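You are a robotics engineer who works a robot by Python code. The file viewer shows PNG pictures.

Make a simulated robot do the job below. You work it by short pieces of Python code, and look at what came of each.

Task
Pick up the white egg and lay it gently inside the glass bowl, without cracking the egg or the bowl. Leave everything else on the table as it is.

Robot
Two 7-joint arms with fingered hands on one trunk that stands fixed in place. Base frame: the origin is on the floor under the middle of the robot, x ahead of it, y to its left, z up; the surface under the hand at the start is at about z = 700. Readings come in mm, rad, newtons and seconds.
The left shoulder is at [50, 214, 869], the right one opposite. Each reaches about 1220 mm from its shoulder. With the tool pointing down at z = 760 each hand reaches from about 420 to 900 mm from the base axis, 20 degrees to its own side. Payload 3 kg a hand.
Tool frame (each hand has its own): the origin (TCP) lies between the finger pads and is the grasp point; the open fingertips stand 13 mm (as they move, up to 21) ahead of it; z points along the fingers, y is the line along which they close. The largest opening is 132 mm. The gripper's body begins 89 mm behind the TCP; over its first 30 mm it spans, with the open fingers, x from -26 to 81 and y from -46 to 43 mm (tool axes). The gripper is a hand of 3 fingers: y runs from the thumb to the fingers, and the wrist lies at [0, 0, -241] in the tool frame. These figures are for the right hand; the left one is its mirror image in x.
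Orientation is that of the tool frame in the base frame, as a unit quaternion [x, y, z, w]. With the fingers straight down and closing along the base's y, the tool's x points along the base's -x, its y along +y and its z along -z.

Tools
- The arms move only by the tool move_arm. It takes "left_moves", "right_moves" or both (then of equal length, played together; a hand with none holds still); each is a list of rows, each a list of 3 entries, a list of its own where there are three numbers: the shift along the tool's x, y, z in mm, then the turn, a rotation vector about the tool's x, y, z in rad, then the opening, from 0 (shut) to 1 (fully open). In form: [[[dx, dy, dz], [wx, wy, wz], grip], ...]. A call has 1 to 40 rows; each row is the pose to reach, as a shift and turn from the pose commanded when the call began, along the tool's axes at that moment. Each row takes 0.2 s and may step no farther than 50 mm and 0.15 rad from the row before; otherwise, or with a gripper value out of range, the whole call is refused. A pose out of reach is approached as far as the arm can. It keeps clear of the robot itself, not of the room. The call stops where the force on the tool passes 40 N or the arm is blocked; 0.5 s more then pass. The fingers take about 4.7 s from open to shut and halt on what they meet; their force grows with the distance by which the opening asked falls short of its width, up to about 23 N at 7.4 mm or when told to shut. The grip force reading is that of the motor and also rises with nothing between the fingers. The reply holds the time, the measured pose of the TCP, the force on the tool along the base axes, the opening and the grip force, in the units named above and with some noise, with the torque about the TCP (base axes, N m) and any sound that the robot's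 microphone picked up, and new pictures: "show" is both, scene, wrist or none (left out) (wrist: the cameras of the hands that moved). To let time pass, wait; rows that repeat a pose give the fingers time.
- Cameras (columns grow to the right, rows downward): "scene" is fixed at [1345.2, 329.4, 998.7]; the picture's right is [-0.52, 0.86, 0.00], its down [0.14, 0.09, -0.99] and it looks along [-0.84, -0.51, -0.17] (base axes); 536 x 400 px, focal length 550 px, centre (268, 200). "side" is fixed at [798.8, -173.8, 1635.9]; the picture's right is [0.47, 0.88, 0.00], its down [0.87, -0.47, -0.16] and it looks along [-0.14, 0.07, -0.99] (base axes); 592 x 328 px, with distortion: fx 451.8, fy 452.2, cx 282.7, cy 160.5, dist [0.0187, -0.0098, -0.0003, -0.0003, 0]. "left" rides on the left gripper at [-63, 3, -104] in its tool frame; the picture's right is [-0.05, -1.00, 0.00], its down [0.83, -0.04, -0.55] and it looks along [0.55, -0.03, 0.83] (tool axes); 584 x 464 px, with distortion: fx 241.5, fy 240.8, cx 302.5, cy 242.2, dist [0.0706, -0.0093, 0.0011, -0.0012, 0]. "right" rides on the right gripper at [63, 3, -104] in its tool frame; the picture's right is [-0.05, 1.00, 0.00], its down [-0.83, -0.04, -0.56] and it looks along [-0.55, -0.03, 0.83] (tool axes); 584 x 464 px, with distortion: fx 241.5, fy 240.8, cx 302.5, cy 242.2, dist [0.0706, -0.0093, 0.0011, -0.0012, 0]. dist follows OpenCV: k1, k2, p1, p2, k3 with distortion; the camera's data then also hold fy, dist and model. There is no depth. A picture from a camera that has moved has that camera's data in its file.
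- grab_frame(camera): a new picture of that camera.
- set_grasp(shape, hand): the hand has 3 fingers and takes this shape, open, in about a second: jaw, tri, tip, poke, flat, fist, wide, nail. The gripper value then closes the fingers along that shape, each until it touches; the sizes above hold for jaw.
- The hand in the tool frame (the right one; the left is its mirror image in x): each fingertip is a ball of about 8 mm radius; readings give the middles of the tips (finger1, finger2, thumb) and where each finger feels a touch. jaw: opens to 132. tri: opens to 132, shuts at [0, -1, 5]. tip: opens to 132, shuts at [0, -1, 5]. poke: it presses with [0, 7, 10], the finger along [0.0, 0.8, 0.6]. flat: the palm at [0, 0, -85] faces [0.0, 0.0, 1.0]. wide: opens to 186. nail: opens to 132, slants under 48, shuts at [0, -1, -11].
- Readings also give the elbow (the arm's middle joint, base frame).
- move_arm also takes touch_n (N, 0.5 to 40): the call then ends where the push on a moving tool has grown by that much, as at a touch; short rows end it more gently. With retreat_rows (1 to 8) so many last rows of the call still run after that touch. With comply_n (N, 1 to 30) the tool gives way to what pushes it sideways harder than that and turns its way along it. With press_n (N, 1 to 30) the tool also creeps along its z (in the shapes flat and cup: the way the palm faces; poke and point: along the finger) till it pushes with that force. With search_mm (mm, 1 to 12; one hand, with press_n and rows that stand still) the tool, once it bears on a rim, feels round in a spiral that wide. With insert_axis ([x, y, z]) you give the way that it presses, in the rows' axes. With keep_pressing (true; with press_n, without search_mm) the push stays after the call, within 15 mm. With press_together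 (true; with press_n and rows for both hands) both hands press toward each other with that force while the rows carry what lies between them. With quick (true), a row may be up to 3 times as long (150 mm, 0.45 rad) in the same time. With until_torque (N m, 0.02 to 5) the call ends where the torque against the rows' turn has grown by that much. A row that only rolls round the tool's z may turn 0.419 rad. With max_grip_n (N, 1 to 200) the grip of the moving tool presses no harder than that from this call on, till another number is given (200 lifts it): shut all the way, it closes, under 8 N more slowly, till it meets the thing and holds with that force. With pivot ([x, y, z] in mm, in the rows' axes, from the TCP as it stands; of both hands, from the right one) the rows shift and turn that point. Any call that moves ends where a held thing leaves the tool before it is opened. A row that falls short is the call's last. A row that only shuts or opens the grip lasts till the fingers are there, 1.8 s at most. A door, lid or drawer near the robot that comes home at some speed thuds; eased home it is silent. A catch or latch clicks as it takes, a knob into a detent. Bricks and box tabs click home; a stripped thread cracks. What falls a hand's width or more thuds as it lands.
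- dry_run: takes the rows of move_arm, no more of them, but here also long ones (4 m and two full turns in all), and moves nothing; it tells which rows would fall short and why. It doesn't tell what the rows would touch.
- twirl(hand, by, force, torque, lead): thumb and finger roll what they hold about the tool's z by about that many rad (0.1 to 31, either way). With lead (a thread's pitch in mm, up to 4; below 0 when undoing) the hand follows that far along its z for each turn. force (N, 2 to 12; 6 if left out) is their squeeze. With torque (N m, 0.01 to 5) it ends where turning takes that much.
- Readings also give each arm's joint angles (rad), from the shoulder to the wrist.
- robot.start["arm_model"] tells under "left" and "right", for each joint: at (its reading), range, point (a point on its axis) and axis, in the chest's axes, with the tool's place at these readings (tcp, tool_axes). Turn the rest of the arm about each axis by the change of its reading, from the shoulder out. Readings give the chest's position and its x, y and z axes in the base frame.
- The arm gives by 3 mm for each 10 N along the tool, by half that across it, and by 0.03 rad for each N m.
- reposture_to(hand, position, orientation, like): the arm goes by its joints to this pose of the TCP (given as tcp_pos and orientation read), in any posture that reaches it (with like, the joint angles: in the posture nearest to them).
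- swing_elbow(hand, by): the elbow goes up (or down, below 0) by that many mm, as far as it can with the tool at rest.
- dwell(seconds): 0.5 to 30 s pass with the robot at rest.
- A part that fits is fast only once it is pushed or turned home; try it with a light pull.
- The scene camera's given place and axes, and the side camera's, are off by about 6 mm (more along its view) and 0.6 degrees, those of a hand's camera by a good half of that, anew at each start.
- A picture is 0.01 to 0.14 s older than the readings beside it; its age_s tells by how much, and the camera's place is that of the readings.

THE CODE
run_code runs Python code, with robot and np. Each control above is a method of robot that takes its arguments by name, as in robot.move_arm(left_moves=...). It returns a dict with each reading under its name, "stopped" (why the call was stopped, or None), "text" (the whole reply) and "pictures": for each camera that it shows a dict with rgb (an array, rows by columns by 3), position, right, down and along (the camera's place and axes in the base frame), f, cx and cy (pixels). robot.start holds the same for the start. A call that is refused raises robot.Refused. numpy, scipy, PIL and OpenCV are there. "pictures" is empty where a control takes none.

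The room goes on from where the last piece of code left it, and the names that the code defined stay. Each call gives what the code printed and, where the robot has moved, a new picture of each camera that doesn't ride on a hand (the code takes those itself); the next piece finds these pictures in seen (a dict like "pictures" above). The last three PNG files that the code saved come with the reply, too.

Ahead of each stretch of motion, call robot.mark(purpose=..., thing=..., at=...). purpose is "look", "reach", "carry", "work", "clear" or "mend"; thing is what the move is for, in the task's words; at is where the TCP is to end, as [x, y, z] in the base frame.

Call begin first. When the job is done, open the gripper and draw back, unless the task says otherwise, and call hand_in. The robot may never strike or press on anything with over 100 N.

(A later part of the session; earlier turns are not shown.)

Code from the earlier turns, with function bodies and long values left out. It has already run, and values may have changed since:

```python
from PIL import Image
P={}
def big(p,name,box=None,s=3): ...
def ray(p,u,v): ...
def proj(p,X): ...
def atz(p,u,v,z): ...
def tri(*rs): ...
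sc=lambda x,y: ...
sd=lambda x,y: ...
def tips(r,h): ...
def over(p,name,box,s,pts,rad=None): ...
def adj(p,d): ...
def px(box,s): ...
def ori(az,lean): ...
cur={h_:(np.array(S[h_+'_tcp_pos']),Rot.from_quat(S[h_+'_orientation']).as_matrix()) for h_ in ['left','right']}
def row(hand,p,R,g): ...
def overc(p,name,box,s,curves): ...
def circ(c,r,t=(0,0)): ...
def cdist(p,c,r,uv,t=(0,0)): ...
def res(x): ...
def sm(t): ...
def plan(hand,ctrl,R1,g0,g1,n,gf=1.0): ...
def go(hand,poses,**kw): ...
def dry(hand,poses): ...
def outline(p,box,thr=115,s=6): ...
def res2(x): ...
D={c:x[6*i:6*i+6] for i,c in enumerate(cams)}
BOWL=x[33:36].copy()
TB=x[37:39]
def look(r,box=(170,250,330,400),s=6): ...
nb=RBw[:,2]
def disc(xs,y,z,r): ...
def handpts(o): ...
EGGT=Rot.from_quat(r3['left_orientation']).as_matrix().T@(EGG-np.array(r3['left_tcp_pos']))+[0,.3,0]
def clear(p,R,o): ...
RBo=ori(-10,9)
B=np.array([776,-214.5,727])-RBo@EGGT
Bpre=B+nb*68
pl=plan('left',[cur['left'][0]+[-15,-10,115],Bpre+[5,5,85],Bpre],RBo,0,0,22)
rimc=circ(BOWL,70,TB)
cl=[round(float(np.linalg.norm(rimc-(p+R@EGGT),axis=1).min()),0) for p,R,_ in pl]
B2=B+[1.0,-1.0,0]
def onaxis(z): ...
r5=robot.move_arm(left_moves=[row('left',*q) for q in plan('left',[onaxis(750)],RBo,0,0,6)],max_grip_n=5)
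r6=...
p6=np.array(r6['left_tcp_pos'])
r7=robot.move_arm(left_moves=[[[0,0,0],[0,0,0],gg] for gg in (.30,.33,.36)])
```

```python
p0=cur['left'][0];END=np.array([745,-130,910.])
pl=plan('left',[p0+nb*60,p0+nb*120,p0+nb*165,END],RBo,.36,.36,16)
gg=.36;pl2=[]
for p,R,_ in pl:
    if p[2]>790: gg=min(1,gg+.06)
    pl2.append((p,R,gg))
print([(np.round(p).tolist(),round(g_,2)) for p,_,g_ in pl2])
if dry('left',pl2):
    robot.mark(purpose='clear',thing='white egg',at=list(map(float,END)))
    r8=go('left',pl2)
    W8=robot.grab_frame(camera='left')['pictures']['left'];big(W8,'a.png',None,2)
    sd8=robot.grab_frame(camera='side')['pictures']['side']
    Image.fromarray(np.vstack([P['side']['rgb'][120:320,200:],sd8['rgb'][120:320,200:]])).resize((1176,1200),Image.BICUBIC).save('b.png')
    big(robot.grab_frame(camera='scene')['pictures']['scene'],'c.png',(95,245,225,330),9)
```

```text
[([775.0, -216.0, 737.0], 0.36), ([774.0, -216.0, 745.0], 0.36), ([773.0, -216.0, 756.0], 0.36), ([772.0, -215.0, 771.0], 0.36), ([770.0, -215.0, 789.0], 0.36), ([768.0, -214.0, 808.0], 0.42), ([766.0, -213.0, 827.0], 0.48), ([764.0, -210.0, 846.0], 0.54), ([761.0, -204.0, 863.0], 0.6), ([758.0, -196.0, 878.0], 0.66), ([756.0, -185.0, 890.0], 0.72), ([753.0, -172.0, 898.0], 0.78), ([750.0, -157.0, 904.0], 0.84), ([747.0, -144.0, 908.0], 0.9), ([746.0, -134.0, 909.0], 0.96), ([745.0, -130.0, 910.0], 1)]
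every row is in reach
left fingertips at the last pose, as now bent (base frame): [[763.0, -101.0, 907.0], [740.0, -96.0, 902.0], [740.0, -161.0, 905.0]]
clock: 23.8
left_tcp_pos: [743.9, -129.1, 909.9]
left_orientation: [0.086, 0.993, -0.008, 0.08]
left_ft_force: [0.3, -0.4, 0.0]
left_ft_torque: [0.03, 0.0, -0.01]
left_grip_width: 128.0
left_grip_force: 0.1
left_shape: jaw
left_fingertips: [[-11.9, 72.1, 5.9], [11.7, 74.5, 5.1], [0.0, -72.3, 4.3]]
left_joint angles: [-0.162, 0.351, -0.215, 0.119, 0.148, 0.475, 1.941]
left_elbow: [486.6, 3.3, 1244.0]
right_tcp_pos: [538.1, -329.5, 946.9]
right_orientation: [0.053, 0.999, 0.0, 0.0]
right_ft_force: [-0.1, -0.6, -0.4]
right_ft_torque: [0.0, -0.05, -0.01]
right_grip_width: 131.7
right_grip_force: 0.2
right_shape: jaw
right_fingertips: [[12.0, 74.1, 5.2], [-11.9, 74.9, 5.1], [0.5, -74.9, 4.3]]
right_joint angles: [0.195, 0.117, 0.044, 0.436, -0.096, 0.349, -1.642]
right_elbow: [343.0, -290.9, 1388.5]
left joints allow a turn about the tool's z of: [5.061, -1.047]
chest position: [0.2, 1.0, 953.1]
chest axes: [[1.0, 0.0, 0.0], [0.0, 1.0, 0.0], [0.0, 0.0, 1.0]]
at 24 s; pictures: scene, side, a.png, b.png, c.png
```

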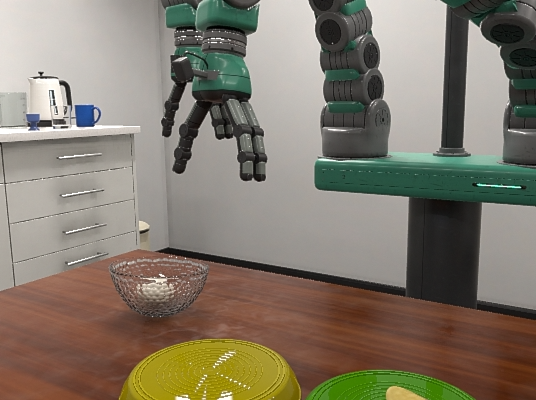

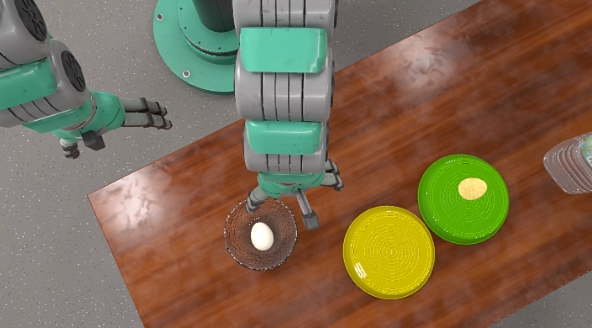

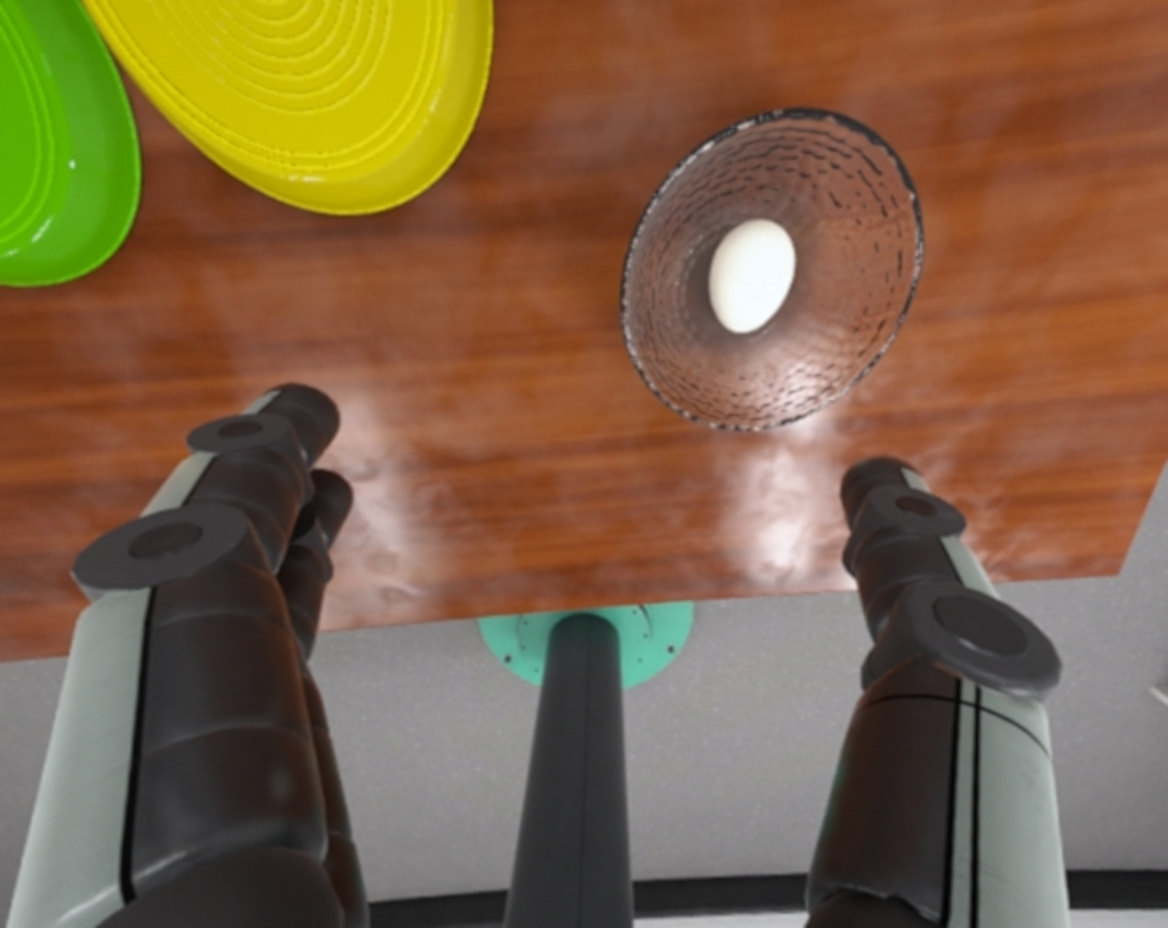

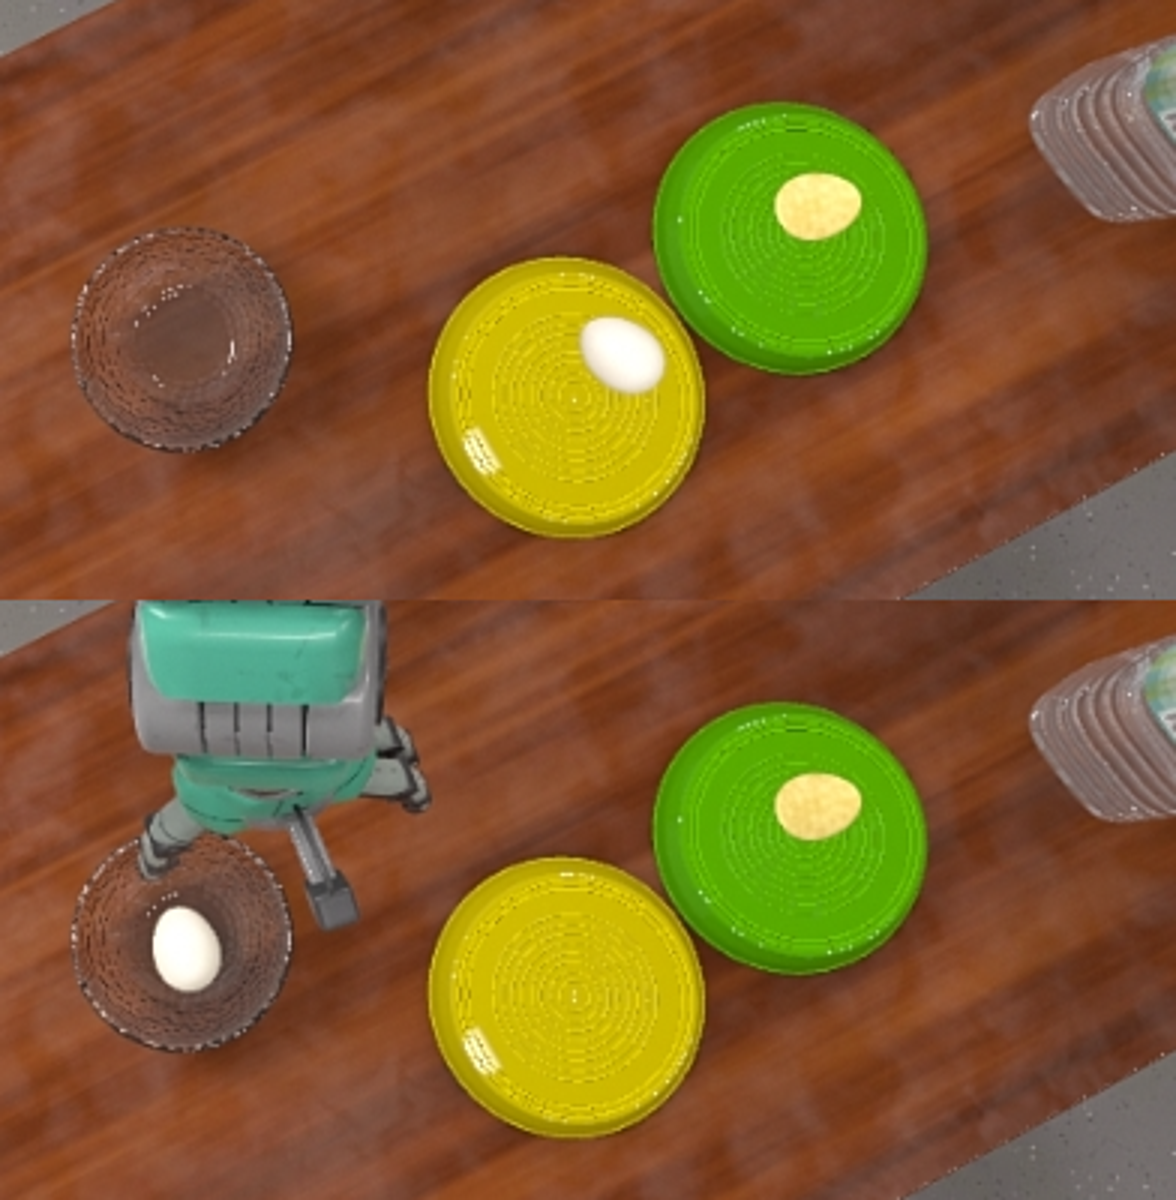

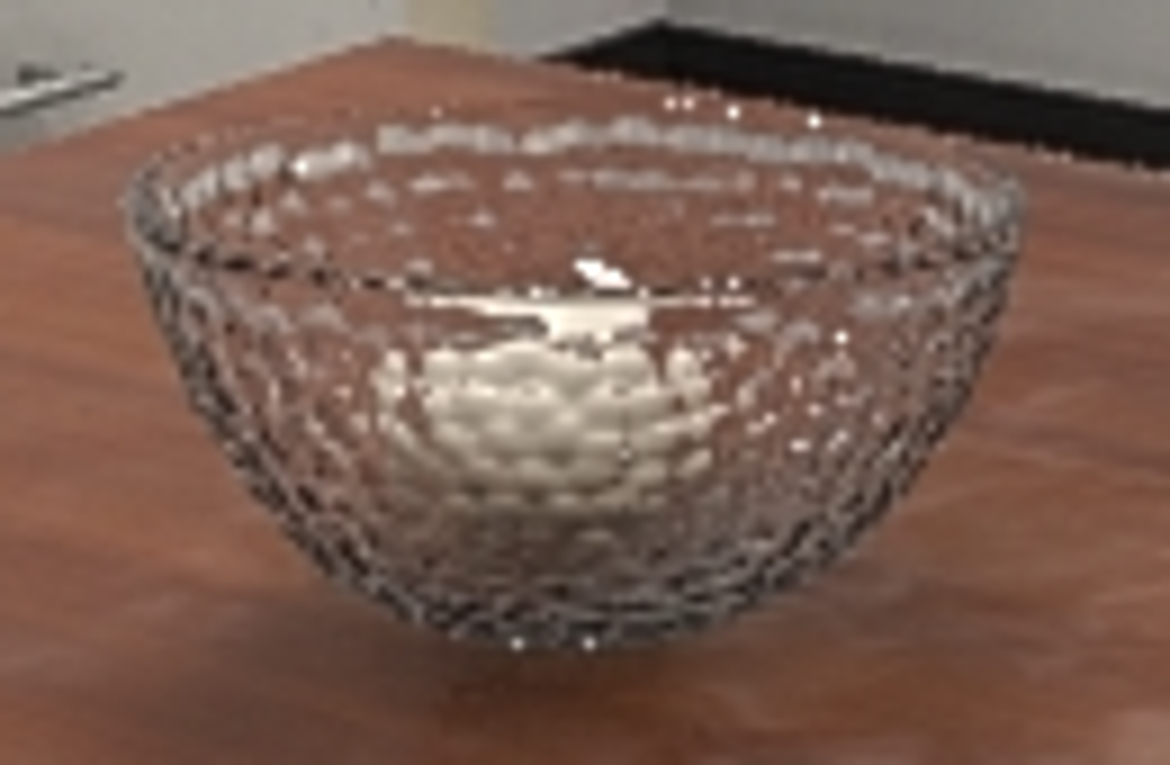

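Request:
hand_in()

```text
Handed in.
```

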